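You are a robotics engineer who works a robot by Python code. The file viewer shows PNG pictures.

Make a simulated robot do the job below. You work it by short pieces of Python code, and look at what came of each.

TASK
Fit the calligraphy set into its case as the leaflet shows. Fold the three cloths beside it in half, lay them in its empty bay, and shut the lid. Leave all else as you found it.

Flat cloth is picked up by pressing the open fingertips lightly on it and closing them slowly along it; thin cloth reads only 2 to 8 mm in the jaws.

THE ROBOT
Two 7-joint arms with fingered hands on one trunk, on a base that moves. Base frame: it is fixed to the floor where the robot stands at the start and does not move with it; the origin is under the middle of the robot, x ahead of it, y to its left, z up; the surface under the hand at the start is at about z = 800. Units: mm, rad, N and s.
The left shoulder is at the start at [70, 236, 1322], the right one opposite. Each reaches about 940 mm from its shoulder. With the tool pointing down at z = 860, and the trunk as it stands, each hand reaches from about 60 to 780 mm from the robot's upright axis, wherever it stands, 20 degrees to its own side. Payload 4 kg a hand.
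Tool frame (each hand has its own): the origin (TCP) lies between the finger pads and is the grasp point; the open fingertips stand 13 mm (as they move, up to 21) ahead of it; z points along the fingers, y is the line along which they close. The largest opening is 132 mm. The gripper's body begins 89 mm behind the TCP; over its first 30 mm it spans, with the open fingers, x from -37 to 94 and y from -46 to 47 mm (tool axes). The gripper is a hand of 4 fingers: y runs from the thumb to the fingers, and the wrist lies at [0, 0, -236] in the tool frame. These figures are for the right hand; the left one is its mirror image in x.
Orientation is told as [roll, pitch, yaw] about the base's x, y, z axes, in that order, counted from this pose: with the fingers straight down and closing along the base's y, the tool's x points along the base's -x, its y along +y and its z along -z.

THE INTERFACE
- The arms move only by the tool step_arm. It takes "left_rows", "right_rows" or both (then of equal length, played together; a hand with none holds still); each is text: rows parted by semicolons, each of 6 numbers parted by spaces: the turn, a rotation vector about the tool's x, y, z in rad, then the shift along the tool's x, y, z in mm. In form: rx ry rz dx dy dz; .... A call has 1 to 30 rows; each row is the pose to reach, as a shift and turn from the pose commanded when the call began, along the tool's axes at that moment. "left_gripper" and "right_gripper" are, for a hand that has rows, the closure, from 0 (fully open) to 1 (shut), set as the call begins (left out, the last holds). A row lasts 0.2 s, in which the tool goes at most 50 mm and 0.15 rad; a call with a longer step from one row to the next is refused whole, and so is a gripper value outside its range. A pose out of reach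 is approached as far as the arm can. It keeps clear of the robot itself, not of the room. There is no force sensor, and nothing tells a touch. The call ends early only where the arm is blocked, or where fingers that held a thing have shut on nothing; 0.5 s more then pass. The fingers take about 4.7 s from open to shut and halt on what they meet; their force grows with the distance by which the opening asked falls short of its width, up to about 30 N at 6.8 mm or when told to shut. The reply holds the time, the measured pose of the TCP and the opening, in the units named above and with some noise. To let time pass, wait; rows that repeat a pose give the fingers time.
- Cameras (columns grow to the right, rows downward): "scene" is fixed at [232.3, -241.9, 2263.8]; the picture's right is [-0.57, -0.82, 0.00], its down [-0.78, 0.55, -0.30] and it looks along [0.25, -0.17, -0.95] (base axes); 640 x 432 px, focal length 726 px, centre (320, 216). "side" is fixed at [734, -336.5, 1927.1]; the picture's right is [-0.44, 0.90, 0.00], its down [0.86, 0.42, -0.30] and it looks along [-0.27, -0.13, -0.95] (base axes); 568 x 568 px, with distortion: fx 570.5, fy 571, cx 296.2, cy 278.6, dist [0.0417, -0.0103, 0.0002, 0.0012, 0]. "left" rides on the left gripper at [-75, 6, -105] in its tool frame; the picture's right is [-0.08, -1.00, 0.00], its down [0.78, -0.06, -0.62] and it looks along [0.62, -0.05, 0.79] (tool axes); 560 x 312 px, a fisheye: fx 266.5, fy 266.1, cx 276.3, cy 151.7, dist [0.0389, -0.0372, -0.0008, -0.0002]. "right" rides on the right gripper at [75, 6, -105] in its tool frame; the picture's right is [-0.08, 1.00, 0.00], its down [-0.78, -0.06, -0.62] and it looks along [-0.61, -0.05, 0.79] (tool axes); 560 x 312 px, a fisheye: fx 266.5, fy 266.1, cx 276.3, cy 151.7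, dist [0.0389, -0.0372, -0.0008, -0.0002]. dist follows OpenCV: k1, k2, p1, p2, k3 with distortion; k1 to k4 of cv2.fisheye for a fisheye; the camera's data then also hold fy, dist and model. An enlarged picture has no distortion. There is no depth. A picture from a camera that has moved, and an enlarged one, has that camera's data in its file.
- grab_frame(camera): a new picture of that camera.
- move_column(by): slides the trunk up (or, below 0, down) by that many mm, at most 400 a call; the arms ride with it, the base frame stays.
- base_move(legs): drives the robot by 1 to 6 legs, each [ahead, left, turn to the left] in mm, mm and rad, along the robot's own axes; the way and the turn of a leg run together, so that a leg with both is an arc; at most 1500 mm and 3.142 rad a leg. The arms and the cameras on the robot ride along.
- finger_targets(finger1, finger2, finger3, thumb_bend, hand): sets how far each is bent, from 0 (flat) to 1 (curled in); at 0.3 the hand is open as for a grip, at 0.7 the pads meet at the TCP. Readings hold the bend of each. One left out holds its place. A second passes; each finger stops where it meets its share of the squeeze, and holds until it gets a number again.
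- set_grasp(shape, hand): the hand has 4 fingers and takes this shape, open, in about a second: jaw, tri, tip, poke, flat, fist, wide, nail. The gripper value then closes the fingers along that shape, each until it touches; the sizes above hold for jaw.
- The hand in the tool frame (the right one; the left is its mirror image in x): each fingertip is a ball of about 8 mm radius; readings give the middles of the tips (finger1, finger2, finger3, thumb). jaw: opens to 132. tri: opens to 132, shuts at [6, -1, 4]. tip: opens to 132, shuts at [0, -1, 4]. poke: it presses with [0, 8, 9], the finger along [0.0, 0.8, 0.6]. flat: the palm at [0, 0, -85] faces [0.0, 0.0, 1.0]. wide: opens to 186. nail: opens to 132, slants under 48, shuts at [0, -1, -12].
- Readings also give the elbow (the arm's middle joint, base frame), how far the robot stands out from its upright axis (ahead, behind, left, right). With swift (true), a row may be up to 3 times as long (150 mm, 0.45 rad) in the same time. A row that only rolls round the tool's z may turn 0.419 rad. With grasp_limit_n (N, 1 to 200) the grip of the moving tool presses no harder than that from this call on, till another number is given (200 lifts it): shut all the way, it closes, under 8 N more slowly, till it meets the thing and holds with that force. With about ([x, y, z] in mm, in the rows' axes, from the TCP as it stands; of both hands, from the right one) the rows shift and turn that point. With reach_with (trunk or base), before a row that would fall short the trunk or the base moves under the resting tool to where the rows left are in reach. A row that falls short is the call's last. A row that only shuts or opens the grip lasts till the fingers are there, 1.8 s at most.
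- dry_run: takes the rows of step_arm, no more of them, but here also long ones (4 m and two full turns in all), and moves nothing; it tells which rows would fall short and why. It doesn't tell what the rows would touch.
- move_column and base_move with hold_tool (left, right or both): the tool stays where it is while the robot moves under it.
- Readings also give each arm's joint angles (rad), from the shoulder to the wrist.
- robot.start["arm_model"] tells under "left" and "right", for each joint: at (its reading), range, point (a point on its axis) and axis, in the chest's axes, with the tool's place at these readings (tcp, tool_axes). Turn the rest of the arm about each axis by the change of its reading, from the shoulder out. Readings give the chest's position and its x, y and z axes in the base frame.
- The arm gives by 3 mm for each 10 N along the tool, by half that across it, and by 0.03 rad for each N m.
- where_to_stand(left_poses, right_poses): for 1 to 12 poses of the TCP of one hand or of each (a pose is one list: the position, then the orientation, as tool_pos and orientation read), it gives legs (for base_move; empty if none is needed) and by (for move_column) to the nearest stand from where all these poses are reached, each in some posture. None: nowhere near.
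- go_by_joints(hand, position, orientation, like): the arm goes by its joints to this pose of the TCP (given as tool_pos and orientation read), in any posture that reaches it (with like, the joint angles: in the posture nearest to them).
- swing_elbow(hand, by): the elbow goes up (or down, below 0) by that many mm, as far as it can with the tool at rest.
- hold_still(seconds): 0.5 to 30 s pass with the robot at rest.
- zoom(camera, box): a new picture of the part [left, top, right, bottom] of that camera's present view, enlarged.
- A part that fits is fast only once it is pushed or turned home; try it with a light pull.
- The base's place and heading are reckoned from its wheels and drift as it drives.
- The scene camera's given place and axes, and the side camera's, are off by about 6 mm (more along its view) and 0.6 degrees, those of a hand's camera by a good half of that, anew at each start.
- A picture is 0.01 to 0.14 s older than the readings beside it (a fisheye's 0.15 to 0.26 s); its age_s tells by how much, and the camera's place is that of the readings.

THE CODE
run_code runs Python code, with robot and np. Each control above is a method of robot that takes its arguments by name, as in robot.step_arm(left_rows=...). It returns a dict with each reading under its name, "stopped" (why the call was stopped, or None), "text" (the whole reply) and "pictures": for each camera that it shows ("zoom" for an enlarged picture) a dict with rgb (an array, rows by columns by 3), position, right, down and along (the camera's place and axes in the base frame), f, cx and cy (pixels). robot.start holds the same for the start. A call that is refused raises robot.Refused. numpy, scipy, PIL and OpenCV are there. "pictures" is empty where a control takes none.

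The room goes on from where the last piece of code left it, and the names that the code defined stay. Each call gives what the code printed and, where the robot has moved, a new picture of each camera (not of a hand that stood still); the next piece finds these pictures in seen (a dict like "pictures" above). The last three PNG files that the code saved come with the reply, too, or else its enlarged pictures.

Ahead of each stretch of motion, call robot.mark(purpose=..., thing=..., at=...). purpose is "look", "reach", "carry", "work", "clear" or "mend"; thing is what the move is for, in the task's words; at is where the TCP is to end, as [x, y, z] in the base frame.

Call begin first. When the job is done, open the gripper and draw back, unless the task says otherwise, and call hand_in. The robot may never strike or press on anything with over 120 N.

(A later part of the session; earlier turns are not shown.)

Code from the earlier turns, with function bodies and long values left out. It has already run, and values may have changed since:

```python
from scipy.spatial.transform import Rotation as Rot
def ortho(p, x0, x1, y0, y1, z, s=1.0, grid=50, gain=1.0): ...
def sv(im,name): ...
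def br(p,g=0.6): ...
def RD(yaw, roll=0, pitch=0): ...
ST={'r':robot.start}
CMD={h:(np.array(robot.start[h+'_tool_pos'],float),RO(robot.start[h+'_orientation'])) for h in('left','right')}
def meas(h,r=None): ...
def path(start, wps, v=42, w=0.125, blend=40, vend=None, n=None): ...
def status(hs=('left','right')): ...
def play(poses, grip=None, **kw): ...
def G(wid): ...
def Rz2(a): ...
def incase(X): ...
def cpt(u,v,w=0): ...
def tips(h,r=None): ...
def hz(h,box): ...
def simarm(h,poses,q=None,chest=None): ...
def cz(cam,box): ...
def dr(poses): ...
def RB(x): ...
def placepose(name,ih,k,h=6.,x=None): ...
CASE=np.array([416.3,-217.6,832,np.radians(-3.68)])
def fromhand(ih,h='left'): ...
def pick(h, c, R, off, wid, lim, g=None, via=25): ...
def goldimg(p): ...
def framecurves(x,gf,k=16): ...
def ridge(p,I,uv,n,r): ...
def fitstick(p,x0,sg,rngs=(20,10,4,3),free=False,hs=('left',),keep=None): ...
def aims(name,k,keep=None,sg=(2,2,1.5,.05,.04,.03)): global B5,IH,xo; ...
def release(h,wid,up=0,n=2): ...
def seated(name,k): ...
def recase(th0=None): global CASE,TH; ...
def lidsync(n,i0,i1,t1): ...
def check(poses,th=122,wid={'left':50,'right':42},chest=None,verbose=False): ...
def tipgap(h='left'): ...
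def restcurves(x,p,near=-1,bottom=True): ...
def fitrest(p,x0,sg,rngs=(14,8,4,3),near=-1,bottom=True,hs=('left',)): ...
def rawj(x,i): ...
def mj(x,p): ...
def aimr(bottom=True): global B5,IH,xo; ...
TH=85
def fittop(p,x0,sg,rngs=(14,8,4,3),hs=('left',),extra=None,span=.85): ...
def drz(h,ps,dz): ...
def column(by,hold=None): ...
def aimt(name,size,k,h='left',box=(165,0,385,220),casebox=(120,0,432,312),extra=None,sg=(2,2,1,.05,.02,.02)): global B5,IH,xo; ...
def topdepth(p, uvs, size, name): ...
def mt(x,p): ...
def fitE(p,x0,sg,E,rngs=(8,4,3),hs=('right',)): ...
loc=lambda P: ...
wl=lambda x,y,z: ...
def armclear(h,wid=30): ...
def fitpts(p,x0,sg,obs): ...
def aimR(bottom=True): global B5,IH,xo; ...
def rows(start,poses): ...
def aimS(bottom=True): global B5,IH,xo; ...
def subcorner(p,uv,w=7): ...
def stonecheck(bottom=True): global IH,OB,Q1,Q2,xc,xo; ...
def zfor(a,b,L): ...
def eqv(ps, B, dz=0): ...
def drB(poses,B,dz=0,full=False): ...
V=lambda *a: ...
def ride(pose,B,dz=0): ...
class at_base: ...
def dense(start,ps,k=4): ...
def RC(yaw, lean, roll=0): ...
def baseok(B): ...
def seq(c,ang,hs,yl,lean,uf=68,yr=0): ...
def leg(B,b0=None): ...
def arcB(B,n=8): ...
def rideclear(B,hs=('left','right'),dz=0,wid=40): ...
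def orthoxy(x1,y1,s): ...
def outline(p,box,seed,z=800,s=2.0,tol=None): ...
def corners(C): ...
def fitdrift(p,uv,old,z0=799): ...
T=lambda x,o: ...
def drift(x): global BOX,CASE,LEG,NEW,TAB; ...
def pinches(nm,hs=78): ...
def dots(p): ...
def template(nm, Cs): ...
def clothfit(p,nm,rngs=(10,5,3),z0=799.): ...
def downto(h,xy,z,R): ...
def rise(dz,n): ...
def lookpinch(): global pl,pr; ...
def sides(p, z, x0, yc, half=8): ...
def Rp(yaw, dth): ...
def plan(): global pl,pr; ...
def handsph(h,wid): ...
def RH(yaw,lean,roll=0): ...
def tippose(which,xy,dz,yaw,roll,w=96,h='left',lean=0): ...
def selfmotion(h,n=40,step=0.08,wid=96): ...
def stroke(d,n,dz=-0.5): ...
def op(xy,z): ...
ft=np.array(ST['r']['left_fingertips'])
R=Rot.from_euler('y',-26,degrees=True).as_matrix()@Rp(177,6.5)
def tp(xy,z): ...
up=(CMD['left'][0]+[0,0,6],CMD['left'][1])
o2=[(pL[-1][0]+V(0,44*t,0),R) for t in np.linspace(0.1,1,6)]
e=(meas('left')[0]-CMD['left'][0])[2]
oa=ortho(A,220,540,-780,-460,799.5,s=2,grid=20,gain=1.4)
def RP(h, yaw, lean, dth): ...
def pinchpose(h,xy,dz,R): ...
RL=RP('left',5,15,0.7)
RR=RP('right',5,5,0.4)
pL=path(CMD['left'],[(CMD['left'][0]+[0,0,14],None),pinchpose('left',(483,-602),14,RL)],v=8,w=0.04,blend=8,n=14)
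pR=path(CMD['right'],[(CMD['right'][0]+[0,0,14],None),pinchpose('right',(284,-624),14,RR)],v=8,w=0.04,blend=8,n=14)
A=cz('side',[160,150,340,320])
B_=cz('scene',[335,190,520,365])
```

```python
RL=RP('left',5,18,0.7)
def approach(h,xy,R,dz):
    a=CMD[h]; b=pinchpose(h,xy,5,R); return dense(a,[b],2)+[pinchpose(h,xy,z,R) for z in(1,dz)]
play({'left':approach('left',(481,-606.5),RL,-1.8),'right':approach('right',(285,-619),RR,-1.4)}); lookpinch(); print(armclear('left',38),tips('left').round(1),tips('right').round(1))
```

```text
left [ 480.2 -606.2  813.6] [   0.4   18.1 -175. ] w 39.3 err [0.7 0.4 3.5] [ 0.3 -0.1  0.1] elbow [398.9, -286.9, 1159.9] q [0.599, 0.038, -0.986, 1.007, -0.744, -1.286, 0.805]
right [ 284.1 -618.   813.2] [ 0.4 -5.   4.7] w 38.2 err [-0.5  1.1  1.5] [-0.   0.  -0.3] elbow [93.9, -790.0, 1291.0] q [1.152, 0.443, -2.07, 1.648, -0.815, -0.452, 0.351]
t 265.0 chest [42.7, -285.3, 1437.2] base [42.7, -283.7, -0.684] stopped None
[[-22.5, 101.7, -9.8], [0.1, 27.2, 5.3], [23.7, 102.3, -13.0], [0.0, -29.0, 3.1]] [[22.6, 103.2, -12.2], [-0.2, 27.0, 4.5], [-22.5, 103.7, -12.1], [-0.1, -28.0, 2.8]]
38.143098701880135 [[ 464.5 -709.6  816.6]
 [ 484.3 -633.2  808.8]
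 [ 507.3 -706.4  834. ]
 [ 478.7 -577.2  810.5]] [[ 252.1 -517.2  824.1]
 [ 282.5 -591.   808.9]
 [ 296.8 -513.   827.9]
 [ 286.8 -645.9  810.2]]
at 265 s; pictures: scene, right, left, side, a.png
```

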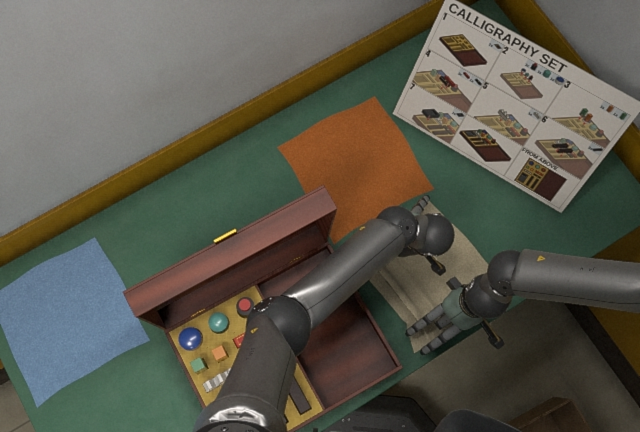

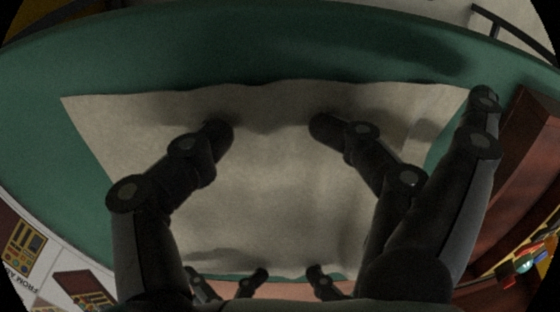

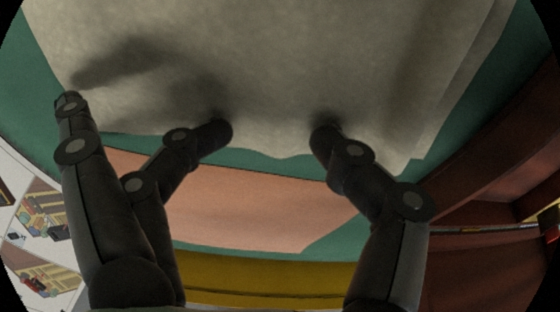

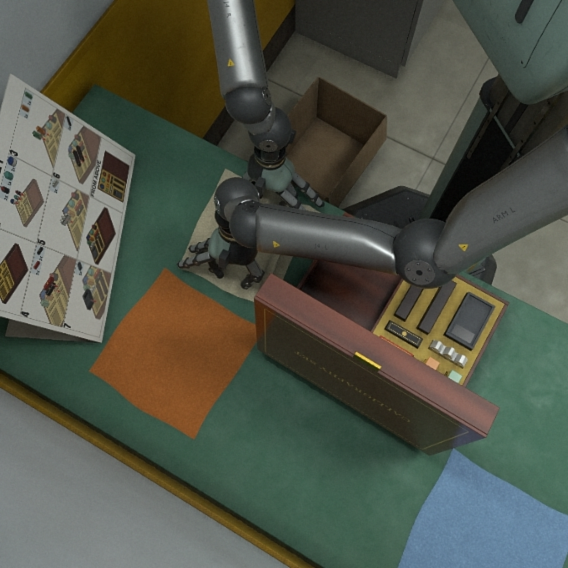

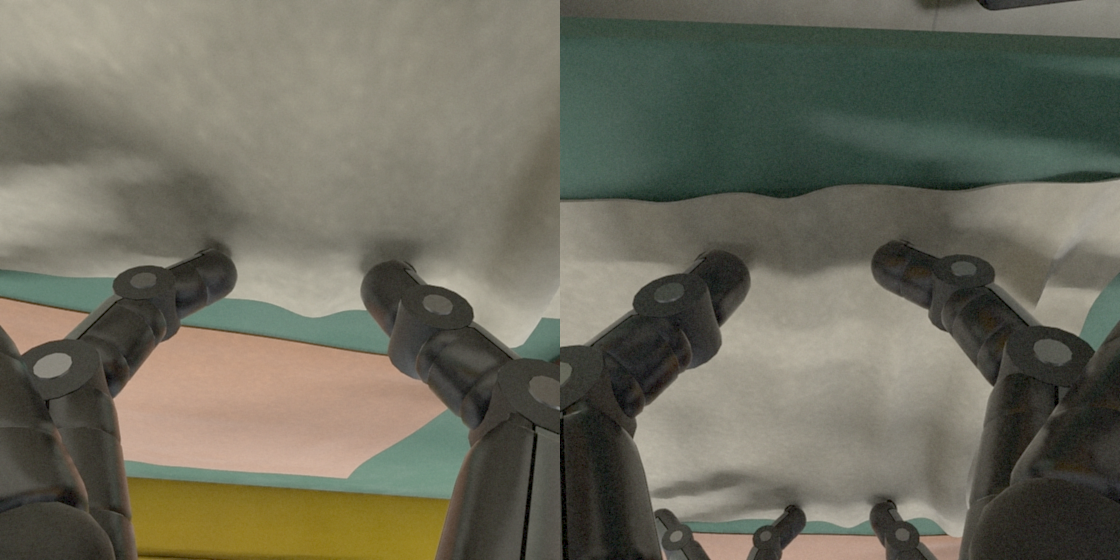

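```python
robot.mark(purpose='work',thing='beige cloth',at=[481.,-606.,812.])
o={'left':[(CMD['left'][0]+[0,0,1.3],CMD['left'][1])]*7,'right':[(CMD['right'][0]+[0,0,-0.2],CMD['right'][1])]*7}
try: play(o,{'left':1.0,'right':1.0},grasp_limit_n=15)
except RuntimeError: pass
lookpinch(); a=hz('right',[200,50,330,180]); b=hz('left',[220,90,350,220]); sv(np.hstack([br(b,.5),br(a,.5)]),'c.png')
```

```text
left [ 479.5 -604.3  814.3] [-1.000e-01  1.810e+01 -1.751e+02] w 14.0 err [0.  2.3 2.9] [ 0.8 -0.   0.2] elbow [398.1, -288.0, 1159.1] q [0.599, 0.035, -0.977, 1.004, -0.752, -1.295, 0.803]
right [ 284.2 -618.   813.7] [ 0.3 -4.9  4.7] w 21.3 err [-0.4  1.1  2.2] [-0.1  0.1 -0.3] elbow [93.9, -790.0, 1291.0] q [1.152, 0.442, -2.07, 1.648, -0.819, -0.452, 0.353]
t 266.9 chest [42.1, -284.7, 1436.8] base [42.7, -283.6, -0.684] stopped None
[[-23.3, 99.5, -10.2], [0.6, 7.3, 4.4], [23.7, 102.3, -13.0], [-0.3, -26.0, 4.4]] [[22.6, 103.2, -12.2], [-0.3, 14.2, 5.0], [-22.5, 103.7, -12.1], [0.2, -27.2, 4.9]]
at 267 s; pictures: scene, right, left, side, a.png, c.png
```

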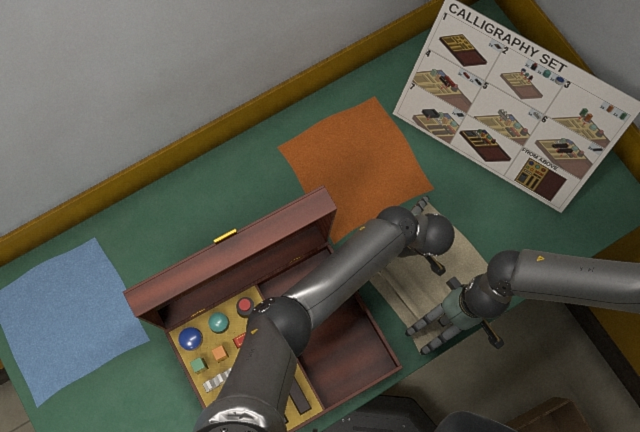

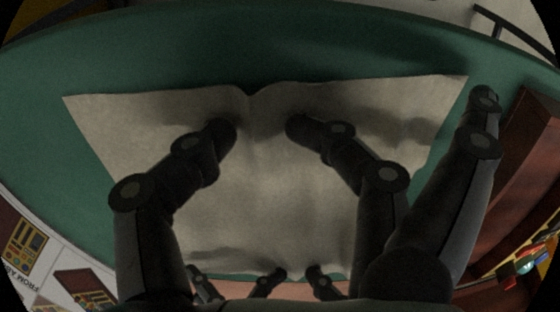

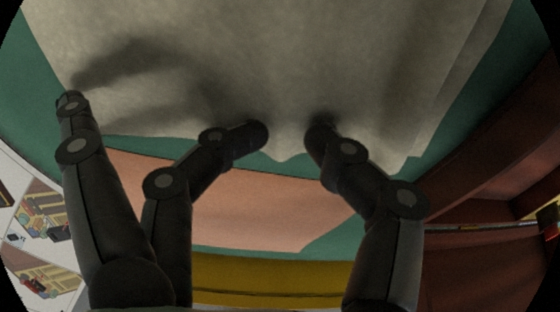

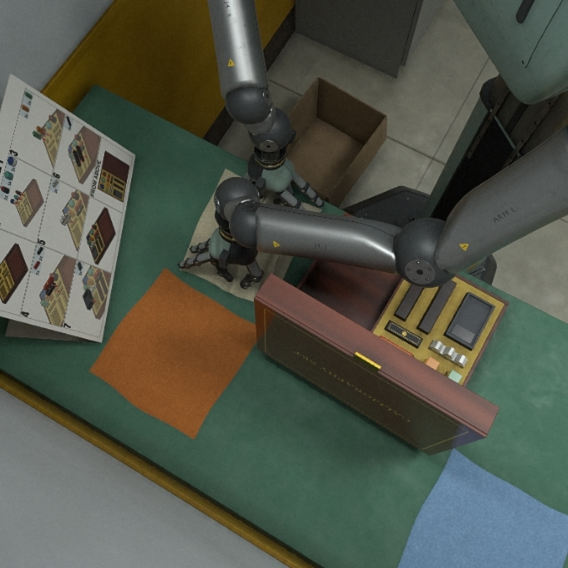

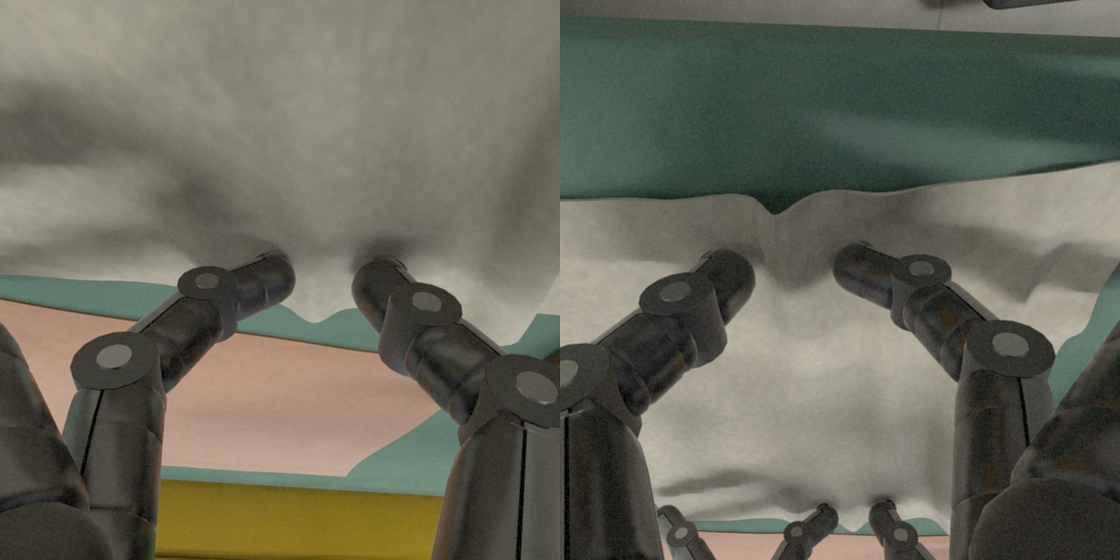

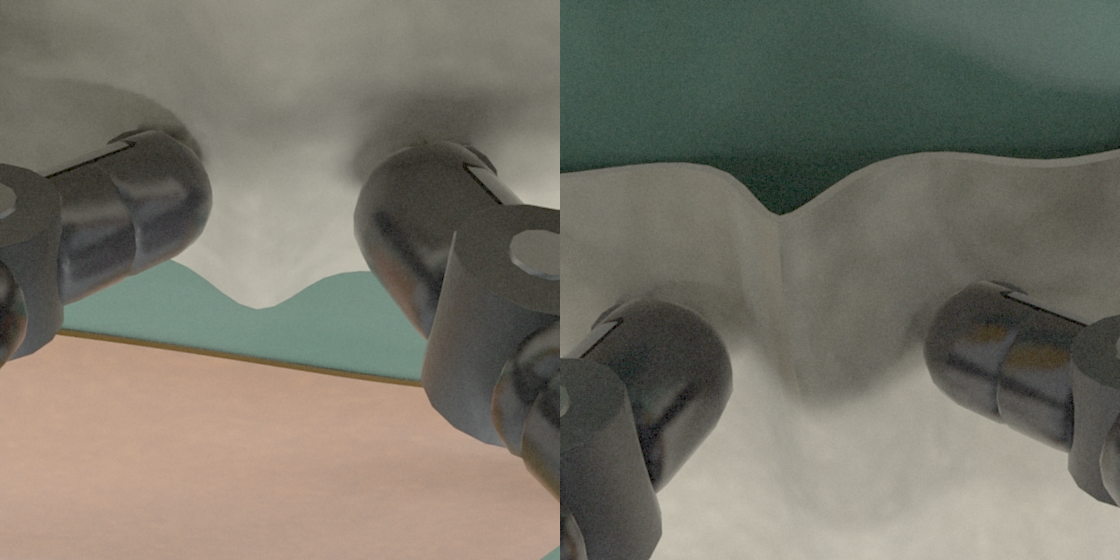

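```python
def feed(d,n,dz):
    o={}
    for h in d:
        y=CMD[h][1][:,1].copy(); y[2]=0; y/=np.linalg.norm(y)
        o[h]=[(CMD[h][0]+y*d[h]*t+[0,0,dz[h]*t],CMD[h][1]) for t in np.arange(1,n+1)/n]
    return o
try: play(feed({'left':19,'right':7},5,{'left':0.6,'right':0.4}))
except RuntimeError: pass
lookpinch(); a=hz('right',[200,50,330,180]); b=hz('left',[220,90,350,220]); sv(np.hstack([br(b,.5),br(a,.5)]),'c.png')
```

```text
left [ 481.3 -623.5  815. ] [-1.000e-01  1.810e+01 -1.751e+02] w 0.0 err [0.3 2.  3. ] [ 0.8 -0.   0.2] elbow [395.0, -308.0, 1168.9] q [0.639, -0.016, -0.993, 0.913, -0.717, -1.265, 0.773]
right [ 284.1 -612.7  812.4] [ 0.3 -5.   4.7] w 11.4 err [ 0.1 -0.6  0.5] [-0.1  0.  -0.3] elbow [98.1, -788.0, 1292.0] q [1.157, 0.429, -2.086, 1.653, -0.81, -0.457, 0.37]
t 268.4 chest [43.0, -285.5, 1437.1] base [42.7, -283.7, -0.686] stopped None
[[-23.3, 99.5, -10.2], [-0.3, -0.5, 5.1], [23.7, 102.3, -13.0], [0.0, -17.6, 5.3]] [[23.2, 80.1, 3.0], [-0.5, -3.5, 0.5], [-23.1, 84.5, 1.1], [-0.1, -19.8, 1.4]]
at 269 s; pictures: scene, right, left, side, a.png, c.png
```

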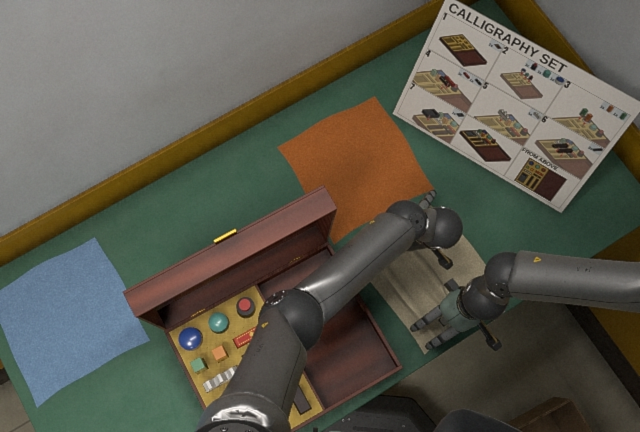

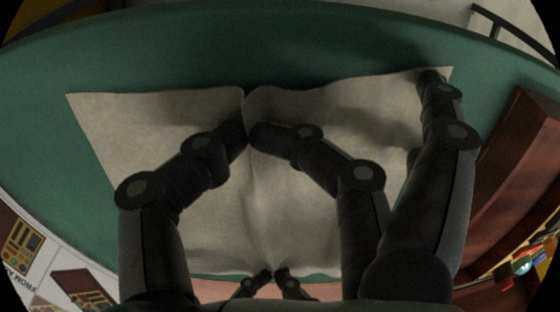

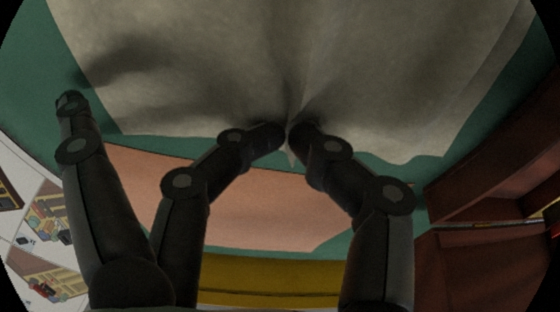

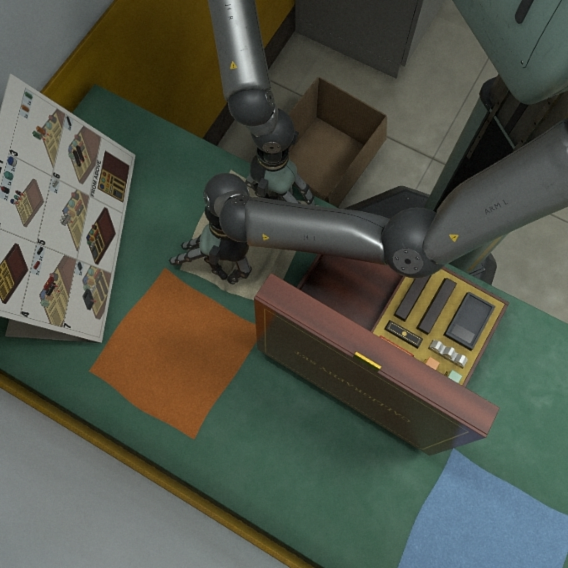

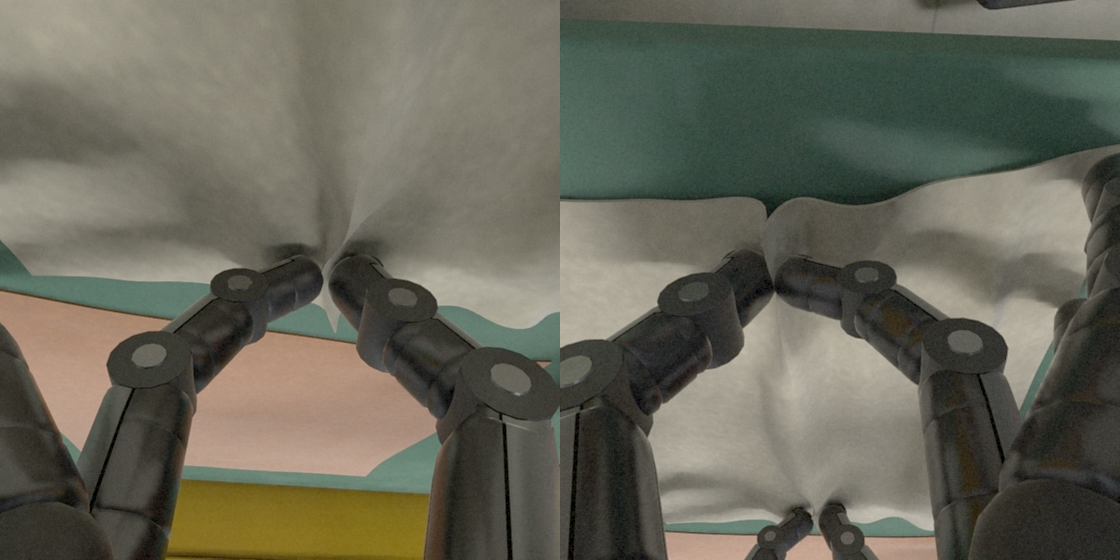

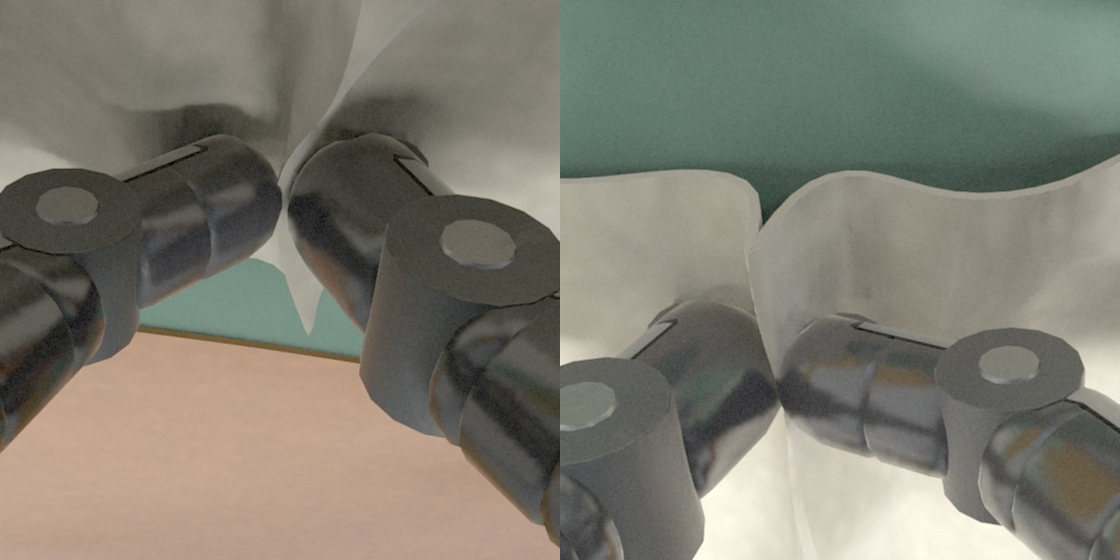

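```python
a=hz('right',[228,110,272,160]); b=hz('left',[265,110,310,165]); sv(np.hstack([br(b,.5),br(a,.45)]),'c.png'); plan(); print(tips('left').round(1),tips('right').round(1),ST['r']['right_bend'],ST['r']['left_bend'])
```

```text
[[ 464.6 -724.8  817.3]
 [ 482.6 -622.9  810.1]
 [ 508.5 -723.9  834.5]
 [ 481.4 -605.8  810. ]] [[ 254.7 -534.7  807.8]
 [ 284.9 -616.1  811.9]
 [ 300.2 -526.6  813.7]
 [ 286.  -632.4  810.9]] [0.24, 0.76, 0.2, 0.63] [0.03, 0.73, 0.01, 0.66]
at 269 s; pictures: c.png, b.png
```

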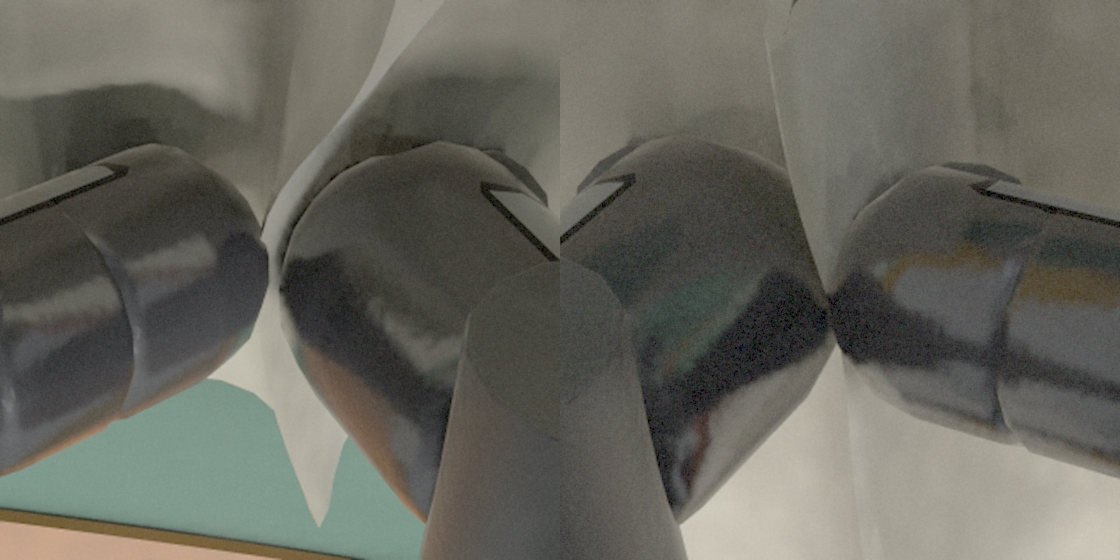

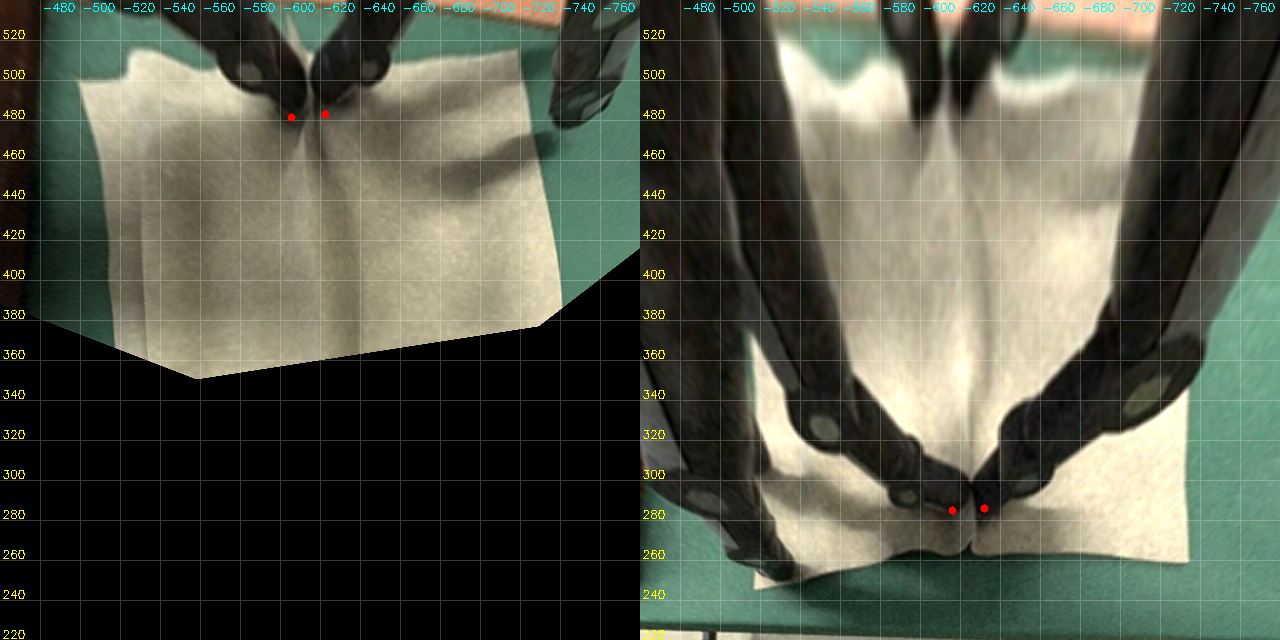

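```python
robot.mark(purpose='work',thing='beige cloth',at=[481.,-623.,930.])
try: play({h:[(CMD[h][0]+[0,0,z],CMD[h][1]) for z in(3,8,14,20)] for h in CMD})
except RuntimeError: pass
lookpinch(); a=hz('right',[200,50,330,180]); b=hz('left',[220,90,350,220]); sv(np.hstack([br(b,.5),br(a,.5)]),'c.png')
```

```text
left [ 481.2 -624.5  831.7] [   0.5   17.9 -174.9] w 0.0 err [ 0.2  1.  -0.3] [0.2 0.1 0.2] elbow [396.0, -301.0, 1165.0] q [0.618, 0.0, -0.937, 0.993, -0.77, -1.323, 0.792]
right [ 283.5 -611.5  830.9] [ 0.7 -4.9  4.7] w 8.1 err [-0.5  0.6 -1. ] [ 0.3  0.2 -0.3] elbow [95.9, -793.9, 1300.8] q [1.185, 0.45, -2.068, 1.712, -0.853, -0.459, 0.407]
t 269.9 chest [44.3, -287.1, 1437.0] base [42.7, -283.7, -0.686] stopped None
[[-23.4, 87.1, -1.7], [0.3, 4.3, 6.3], [23.5, 90.0, -1.3], [-0.4, -12.6, 4.1]] [[22.3, 78.0, 2.6], [0.3, -2.0, 0.3], [-23.3, 78.8, 3.8], [0.2, -18.5, 3.4]]
at 270 s; pictures: scene, right, left, side, a.png, c.png
```

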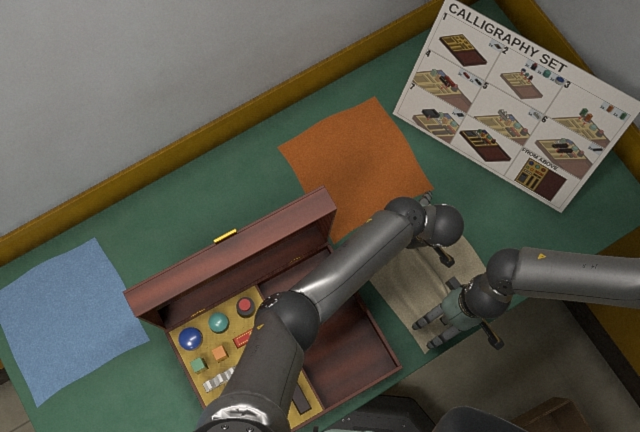

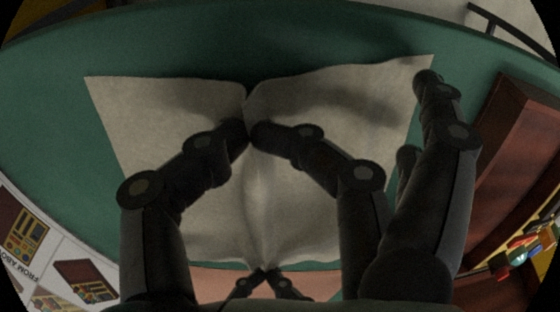

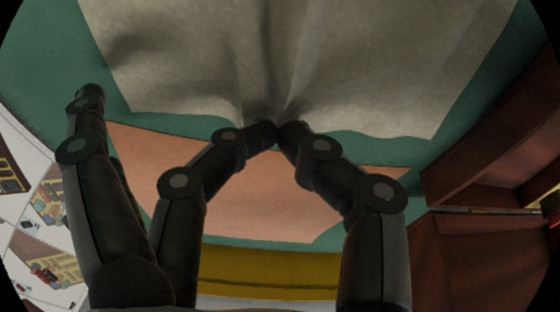

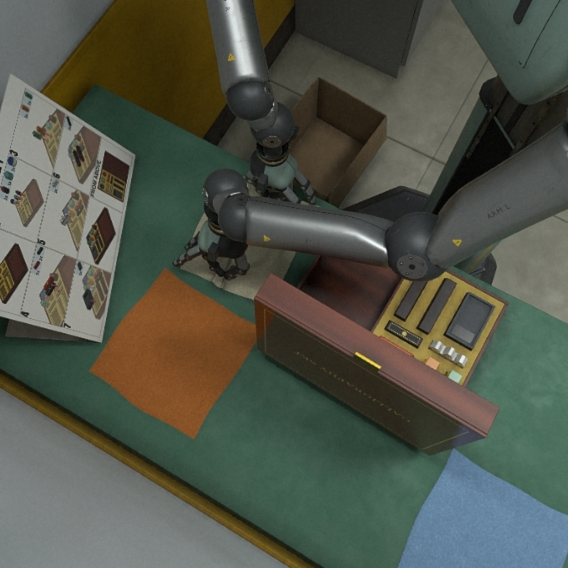

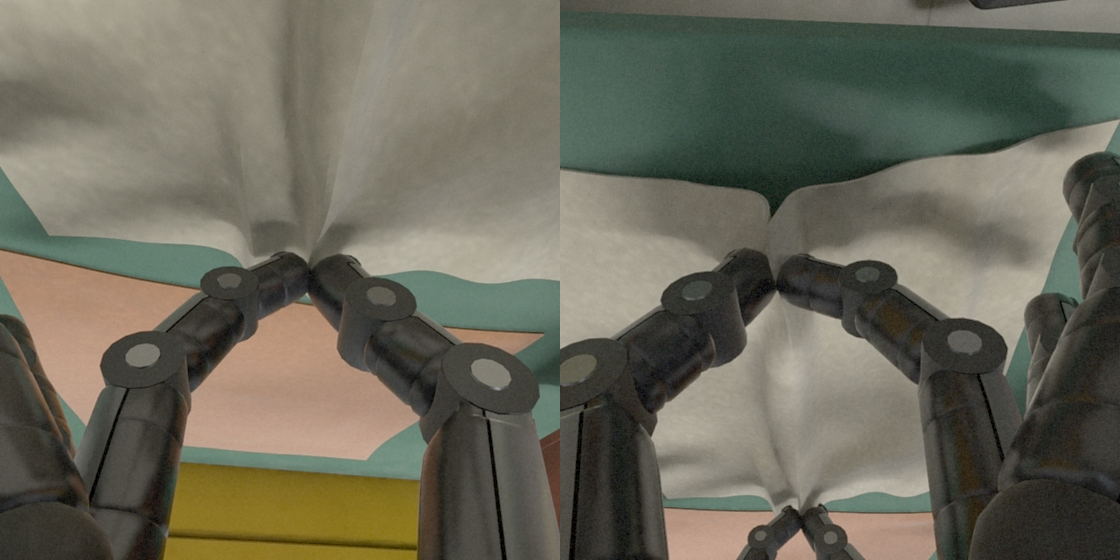

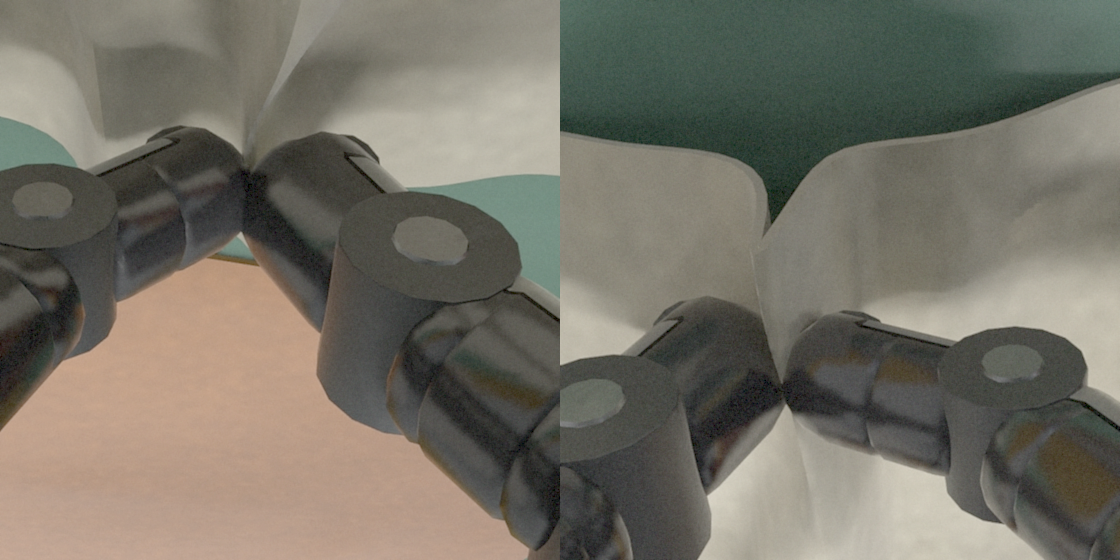

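```python
a=hz('right',[225,235,305,305]); sv(br(a,.45),'a.png')
A=cz('side',[180,235,265,310]); sv(br(A,.6),'c.png'); plan()
```

```text
at 270 s; pictures: a.png, c.png, b.png
```

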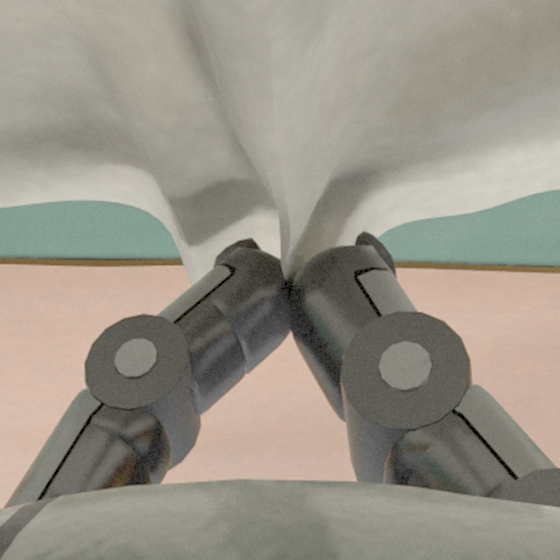

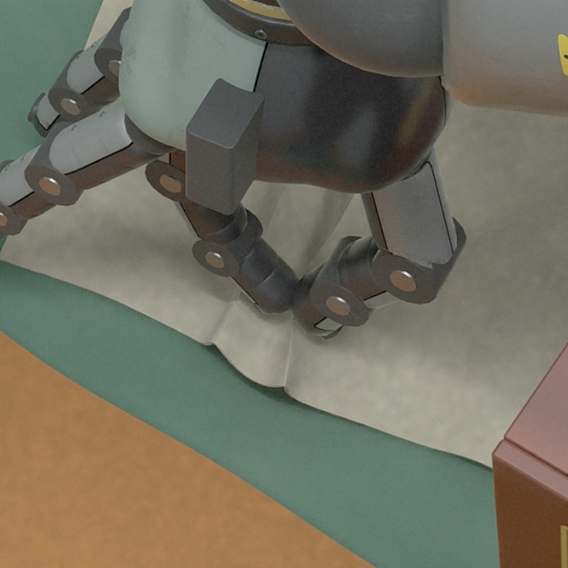

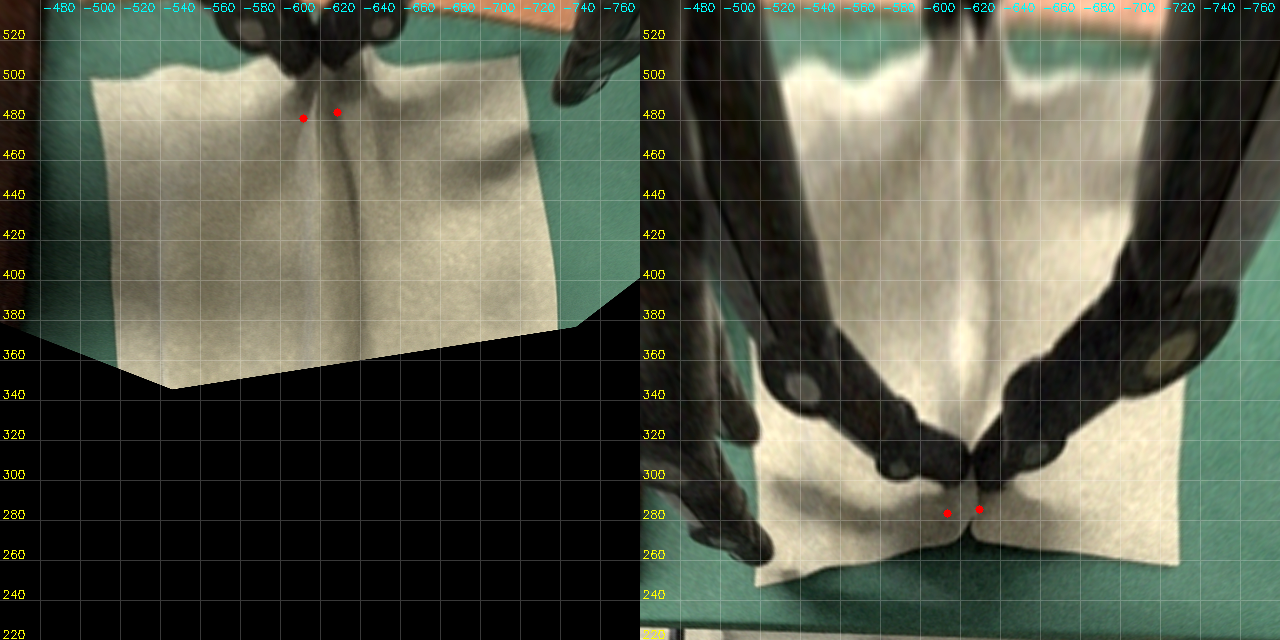

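```python
def mv(d,n):
    s=np.cumsum(np.r_[0.5,np.ones(n-2),0.5]); s/=s[-1]
    return {h:[(CMD[h][0]+np.array(d[h],float)*t,CMD[h][1]) for t in s] for h in d}
try: play(mv({'left':(-3,0,40),'right':(0,0,40)},5))
except RuntimeError: pass
status(); print(armclear('left',10))
a=hz('right',[225,235,305,305]); b=hz('left',[220,90,350,220]); sv(np.hstack([br(b,.5),br(a,.45)]),'a.png')
```

```text
left [ 478.1 -624.8  870.8] [   0.5   17.9 -175. ] w 0.0 err [ 0.1  0.7 -1.2] [0.2 0.1 0.1] elbow [388.9, -298.0, 1158.9] q [0.583, -0.014, -0.799, 1.107, -0.934, -1.466, 0.853]
right [ 283.5 -611.4  871.1] [ 0.6 -4.9  4.8] w 7.8 err [-0.5  0.7 -0.8] [ 0.2  0.1 -0.2] elbow [92.1, -805.1, 1322.0] q [1.25, 0.483, -2.028, 1.824, -0.949, -0.456, 0.487]
t 271.4 chest [44.2, -286.9, 1436.4] base [42.7, -283.6, -0.686] stopped None
36.45950975854565
at 271 s; pictures: scene, right, left, side, a.png
```

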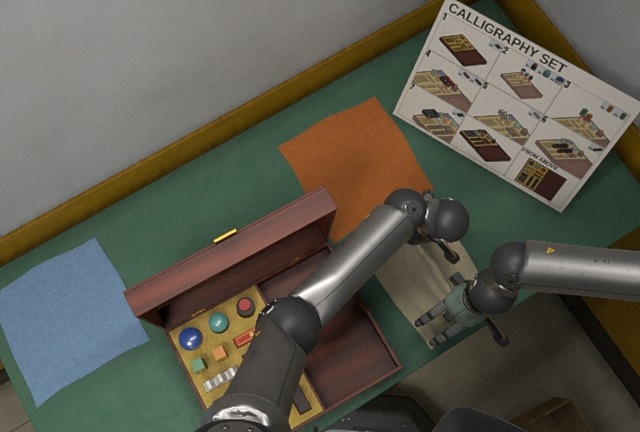

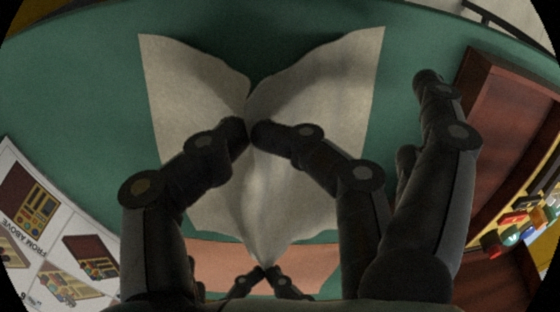

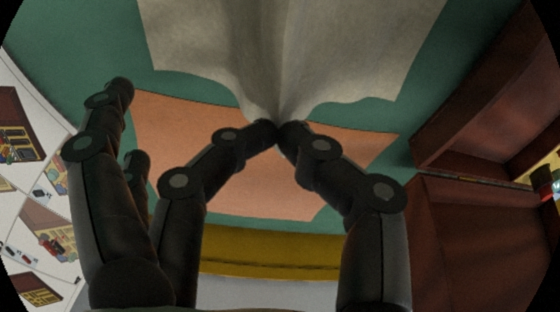

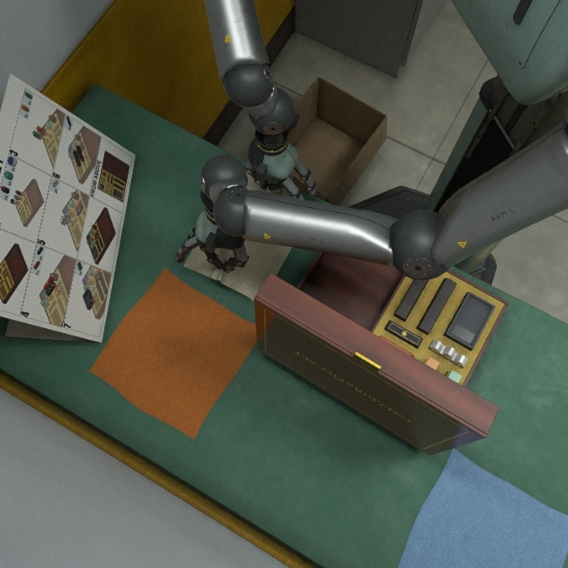

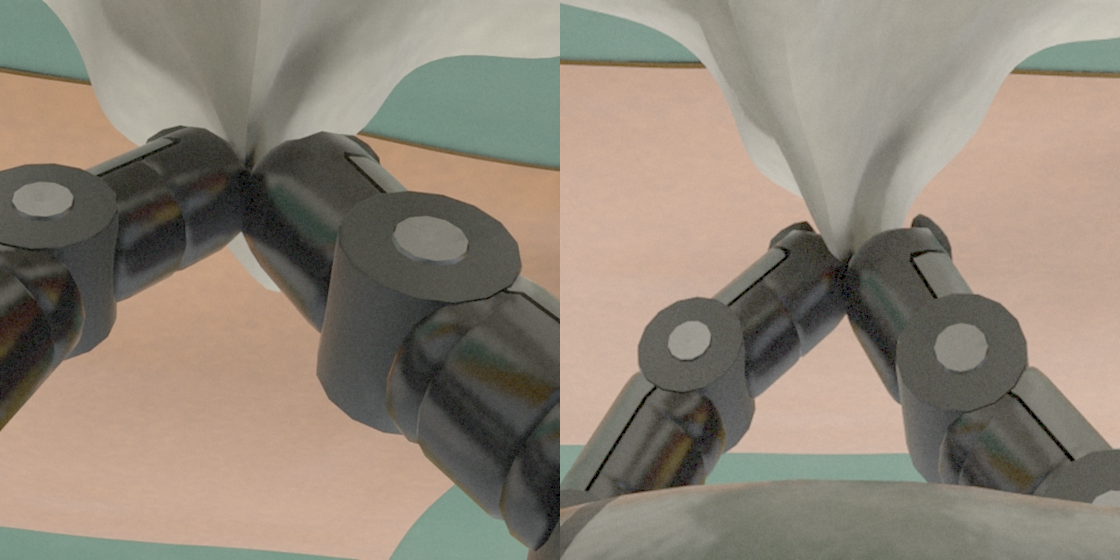

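```python
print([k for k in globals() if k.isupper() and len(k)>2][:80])
def casedist(P,floor=808):
    d=(P-CASE[:3])@Rz2(CASE[3])
    f=lambda lo,hi: np.linalg.norm(np.maximum(np.maximum(np.array(lo)-d,d-np.array(hi)),0),axis=-1)
    return np.min([f([-146,-268.3,-40],[146,-262,1]),f([-146,-268,-40],[-140,101,1]),f([140,-268,-40],[146,101,1]),f([-146,-101,-40],[146,101,1]),f([-132,-86,0],[135,90,13]),f([85,-80,0],[135,90,42]),d[:,2]+832-floor],0)
def pinchpt(h):
    t=np.array(ST['r'][h+'_fingertips']); return (t[1]+t[3])/2
def handpts(h,R,p,opened=0):
    t=np.array(ST['r'][h+'_fingertips']); L=[];r=[]
    for i,(x,y,z) in enumerate(t):
        if i==3: y-=opened/2; a=-y-9; J=[(y,z),(-a*.85-17,-19),(-a*.45-40.5,-49)]; rr=10.5
        else:
            if i==1: y+=opened/2
            a=y-8.5; J=[(y,z),(a*.85+28 if a<60 else y+4,z-19),(min(a*.4+45.6,70),-48)]; rr=8.5
        for A_,B_ in zip(J[:-1],J[1:]):
            for s in(0,.5): L.append((x,A_[0]*(1-s)+B_[0]*s,A_[1]*(1-s)+B_[1]*s)); r.append(rr)
    sx=1 if h=='right' else -1; L+=[(sx*78,6,-105)]; r+=[19]
    return np.array(L)@R.T+p,np.array(r)
def caseclear(o,opened=0,floor=808):
    for h,ps in o.items():
        print(h,'case',[int((casedist(C,floor)-r).min()) for C,r in(handpts(h,R,p,opened) for p,R in ps)])
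def ppose(h,u,v,w,R): return (cpt(u,v,w)-R@pinchpt(h),R)
def ppos(h): return CMD[h][0]+CMD[h][1]@pinchpt(h)
def joint_path(keys,n):
    # keys: {hand:[(p,R)...]} of equal length; the same smooth timing for both hands
    from scipy.interpolate import PchipInterpolator as PI
    hs=list(keys); K={h:[CMD[h]]+keys[h] for h in hs}; m=len(K[hs[0]])
    L=[max(max(np.linalg.norm(K[h][i+1][0]-K[h][i][0]),200*np.linalg.norm(Rot.from_matrix(K[h][i].__getitem__(1).T@K[h][i+1][1]).as_rotvec())) for h in hs) for i in range(m-1)]
    s=np.r_[0,np.cumsum(L)]; w=np.ones(n); w[0]=.45; w[-1]=.35; w[-2]=.7; t=np.cumsum(w)/w.sum()*s[-1]; o={}
    for h in hs:
        R0_=K[h][0][1]; P=PI(s,[k[0] for k in K[h]])(t); Q=PI(s,[Rot.from_matrix(R0_.T@k[1]).as_rotvec() for k in K[h]])(t)
        o[h]=[(p,R0_@Rot.from_rotvec(q).as_matrix()) for p,q in zip(P,Q)]
    return o
sep=np.linalg.norm(ppos('left')-ppos('right')); print('sep',sep,incase(ppos('left')).round(),incase(ppos('right')).round())
def laykeys(sep,ll=28,lr=8,rr=-22,yl=168,wend=0,vend=-127,uc=-2):
    W=[(-385,98,-14,.2),(-320,104,-14,.5),(-262,97,-10,.8),(-212,72,-3,1),(-168,38,0,1),(vend,wend,0,1)]; k={'left':[],'right':[]}
    for v,w,du,f in W:
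        k['left'].append(ppose('left',uc+du+sep/2,v,w,RC(189+(yl-189)*f,18+(ll-18)*f)))
        k['right'].append(ppose('right',uc+du-sep/2,v,w,RC(9*(1-f),5+(lr-5)*f,rr*f)))
    return k
o=joint_path(laykeys(sep),22); check(o,TH,{'left':5,'right':5},verbose=True); dr(o); caseclear(o); caseclear({h:o[h][-1:] for h in o},20)
print([P[3].round().tolist() for q,P,e in simarm('left',o['left'])][::3])
selfmotion('left',wid=5)
```

```text
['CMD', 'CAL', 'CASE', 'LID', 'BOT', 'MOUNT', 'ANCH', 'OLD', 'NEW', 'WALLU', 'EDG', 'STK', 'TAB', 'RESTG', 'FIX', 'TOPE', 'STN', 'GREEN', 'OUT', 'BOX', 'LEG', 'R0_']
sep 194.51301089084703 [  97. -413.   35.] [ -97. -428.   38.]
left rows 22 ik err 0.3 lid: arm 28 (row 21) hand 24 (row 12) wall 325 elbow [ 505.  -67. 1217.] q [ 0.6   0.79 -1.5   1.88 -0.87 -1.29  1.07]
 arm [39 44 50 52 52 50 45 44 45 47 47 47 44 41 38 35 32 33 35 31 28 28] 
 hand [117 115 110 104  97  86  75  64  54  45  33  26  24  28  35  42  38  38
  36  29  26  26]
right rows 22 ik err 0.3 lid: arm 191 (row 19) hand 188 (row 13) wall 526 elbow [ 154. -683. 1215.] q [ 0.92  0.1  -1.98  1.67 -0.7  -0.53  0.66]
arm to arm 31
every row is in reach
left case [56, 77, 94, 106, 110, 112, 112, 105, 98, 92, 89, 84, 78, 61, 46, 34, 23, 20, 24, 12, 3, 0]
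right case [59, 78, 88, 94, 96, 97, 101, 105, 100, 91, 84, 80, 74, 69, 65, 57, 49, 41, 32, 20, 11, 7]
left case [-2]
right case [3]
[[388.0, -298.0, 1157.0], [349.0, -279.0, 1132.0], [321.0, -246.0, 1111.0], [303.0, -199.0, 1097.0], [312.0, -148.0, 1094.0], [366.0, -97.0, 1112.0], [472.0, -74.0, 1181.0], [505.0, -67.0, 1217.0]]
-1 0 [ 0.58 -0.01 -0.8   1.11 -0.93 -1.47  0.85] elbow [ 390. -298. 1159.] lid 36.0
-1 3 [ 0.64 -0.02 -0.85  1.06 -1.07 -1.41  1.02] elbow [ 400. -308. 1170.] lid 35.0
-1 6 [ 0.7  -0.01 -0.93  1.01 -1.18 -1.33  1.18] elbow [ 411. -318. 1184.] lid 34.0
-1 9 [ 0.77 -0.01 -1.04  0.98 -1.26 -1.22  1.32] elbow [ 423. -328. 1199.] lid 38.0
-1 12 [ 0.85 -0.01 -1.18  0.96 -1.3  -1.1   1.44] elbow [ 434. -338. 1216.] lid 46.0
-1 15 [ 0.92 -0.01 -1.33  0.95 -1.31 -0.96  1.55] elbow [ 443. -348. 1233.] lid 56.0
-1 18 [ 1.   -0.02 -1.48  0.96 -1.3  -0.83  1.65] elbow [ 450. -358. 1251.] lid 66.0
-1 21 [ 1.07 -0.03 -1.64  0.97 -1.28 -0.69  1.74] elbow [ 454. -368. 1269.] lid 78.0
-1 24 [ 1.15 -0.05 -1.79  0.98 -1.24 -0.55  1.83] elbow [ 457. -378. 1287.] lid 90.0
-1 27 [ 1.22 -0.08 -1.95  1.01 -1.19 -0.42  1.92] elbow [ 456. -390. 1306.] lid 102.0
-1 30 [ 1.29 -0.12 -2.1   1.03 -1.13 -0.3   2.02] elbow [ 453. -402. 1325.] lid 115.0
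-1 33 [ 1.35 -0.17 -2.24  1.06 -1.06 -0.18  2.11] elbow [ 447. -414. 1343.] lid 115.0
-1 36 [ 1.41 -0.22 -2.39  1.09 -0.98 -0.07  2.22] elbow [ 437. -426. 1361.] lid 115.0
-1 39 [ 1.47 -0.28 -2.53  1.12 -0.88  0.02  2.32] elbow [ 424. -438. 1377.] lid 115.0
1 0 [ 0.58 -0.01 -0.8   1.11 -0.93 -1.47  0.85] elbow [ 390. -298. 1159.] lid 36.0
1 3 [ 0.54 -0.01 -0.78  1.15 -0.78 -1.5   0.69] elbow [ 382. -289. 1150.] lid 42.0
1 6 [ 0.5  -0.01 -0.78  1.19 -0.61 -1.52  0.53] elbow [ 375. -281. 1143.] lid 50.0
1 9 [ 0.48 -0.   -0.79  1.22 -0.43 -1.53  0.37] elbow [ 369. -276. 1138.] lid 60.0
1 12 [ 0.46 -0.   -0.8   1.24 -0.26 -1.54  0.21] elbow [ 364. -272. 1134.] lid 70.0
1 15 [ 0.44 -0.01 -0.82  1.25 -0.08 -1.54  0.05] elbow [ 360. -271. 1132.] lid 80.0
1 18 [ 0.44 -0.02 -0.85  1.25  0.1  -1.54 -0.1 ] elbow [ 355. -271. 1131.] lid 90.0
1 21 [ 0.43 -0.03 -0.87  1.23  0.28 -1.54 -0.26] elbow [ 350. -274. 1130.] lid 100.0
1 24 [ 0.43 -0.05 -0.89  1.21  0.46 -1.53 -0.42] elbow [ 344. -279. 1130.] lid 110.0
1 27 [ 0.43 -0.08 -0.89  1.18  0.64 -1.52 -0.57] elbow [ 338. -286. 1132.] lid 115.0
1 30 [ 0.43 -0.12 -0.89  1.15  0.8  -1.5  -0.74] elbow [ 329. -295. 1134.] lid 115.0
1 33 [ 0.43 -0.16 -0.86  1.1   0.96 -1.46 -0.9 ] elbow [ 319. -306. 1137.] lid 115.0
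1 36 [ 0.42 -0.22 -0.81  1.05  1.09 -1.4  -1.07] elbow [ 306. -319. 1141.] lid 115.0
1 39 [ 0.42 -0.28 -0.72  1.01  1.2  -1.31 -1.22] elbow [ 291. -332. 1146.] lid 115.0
at 271 s; pictures: scene, side
```

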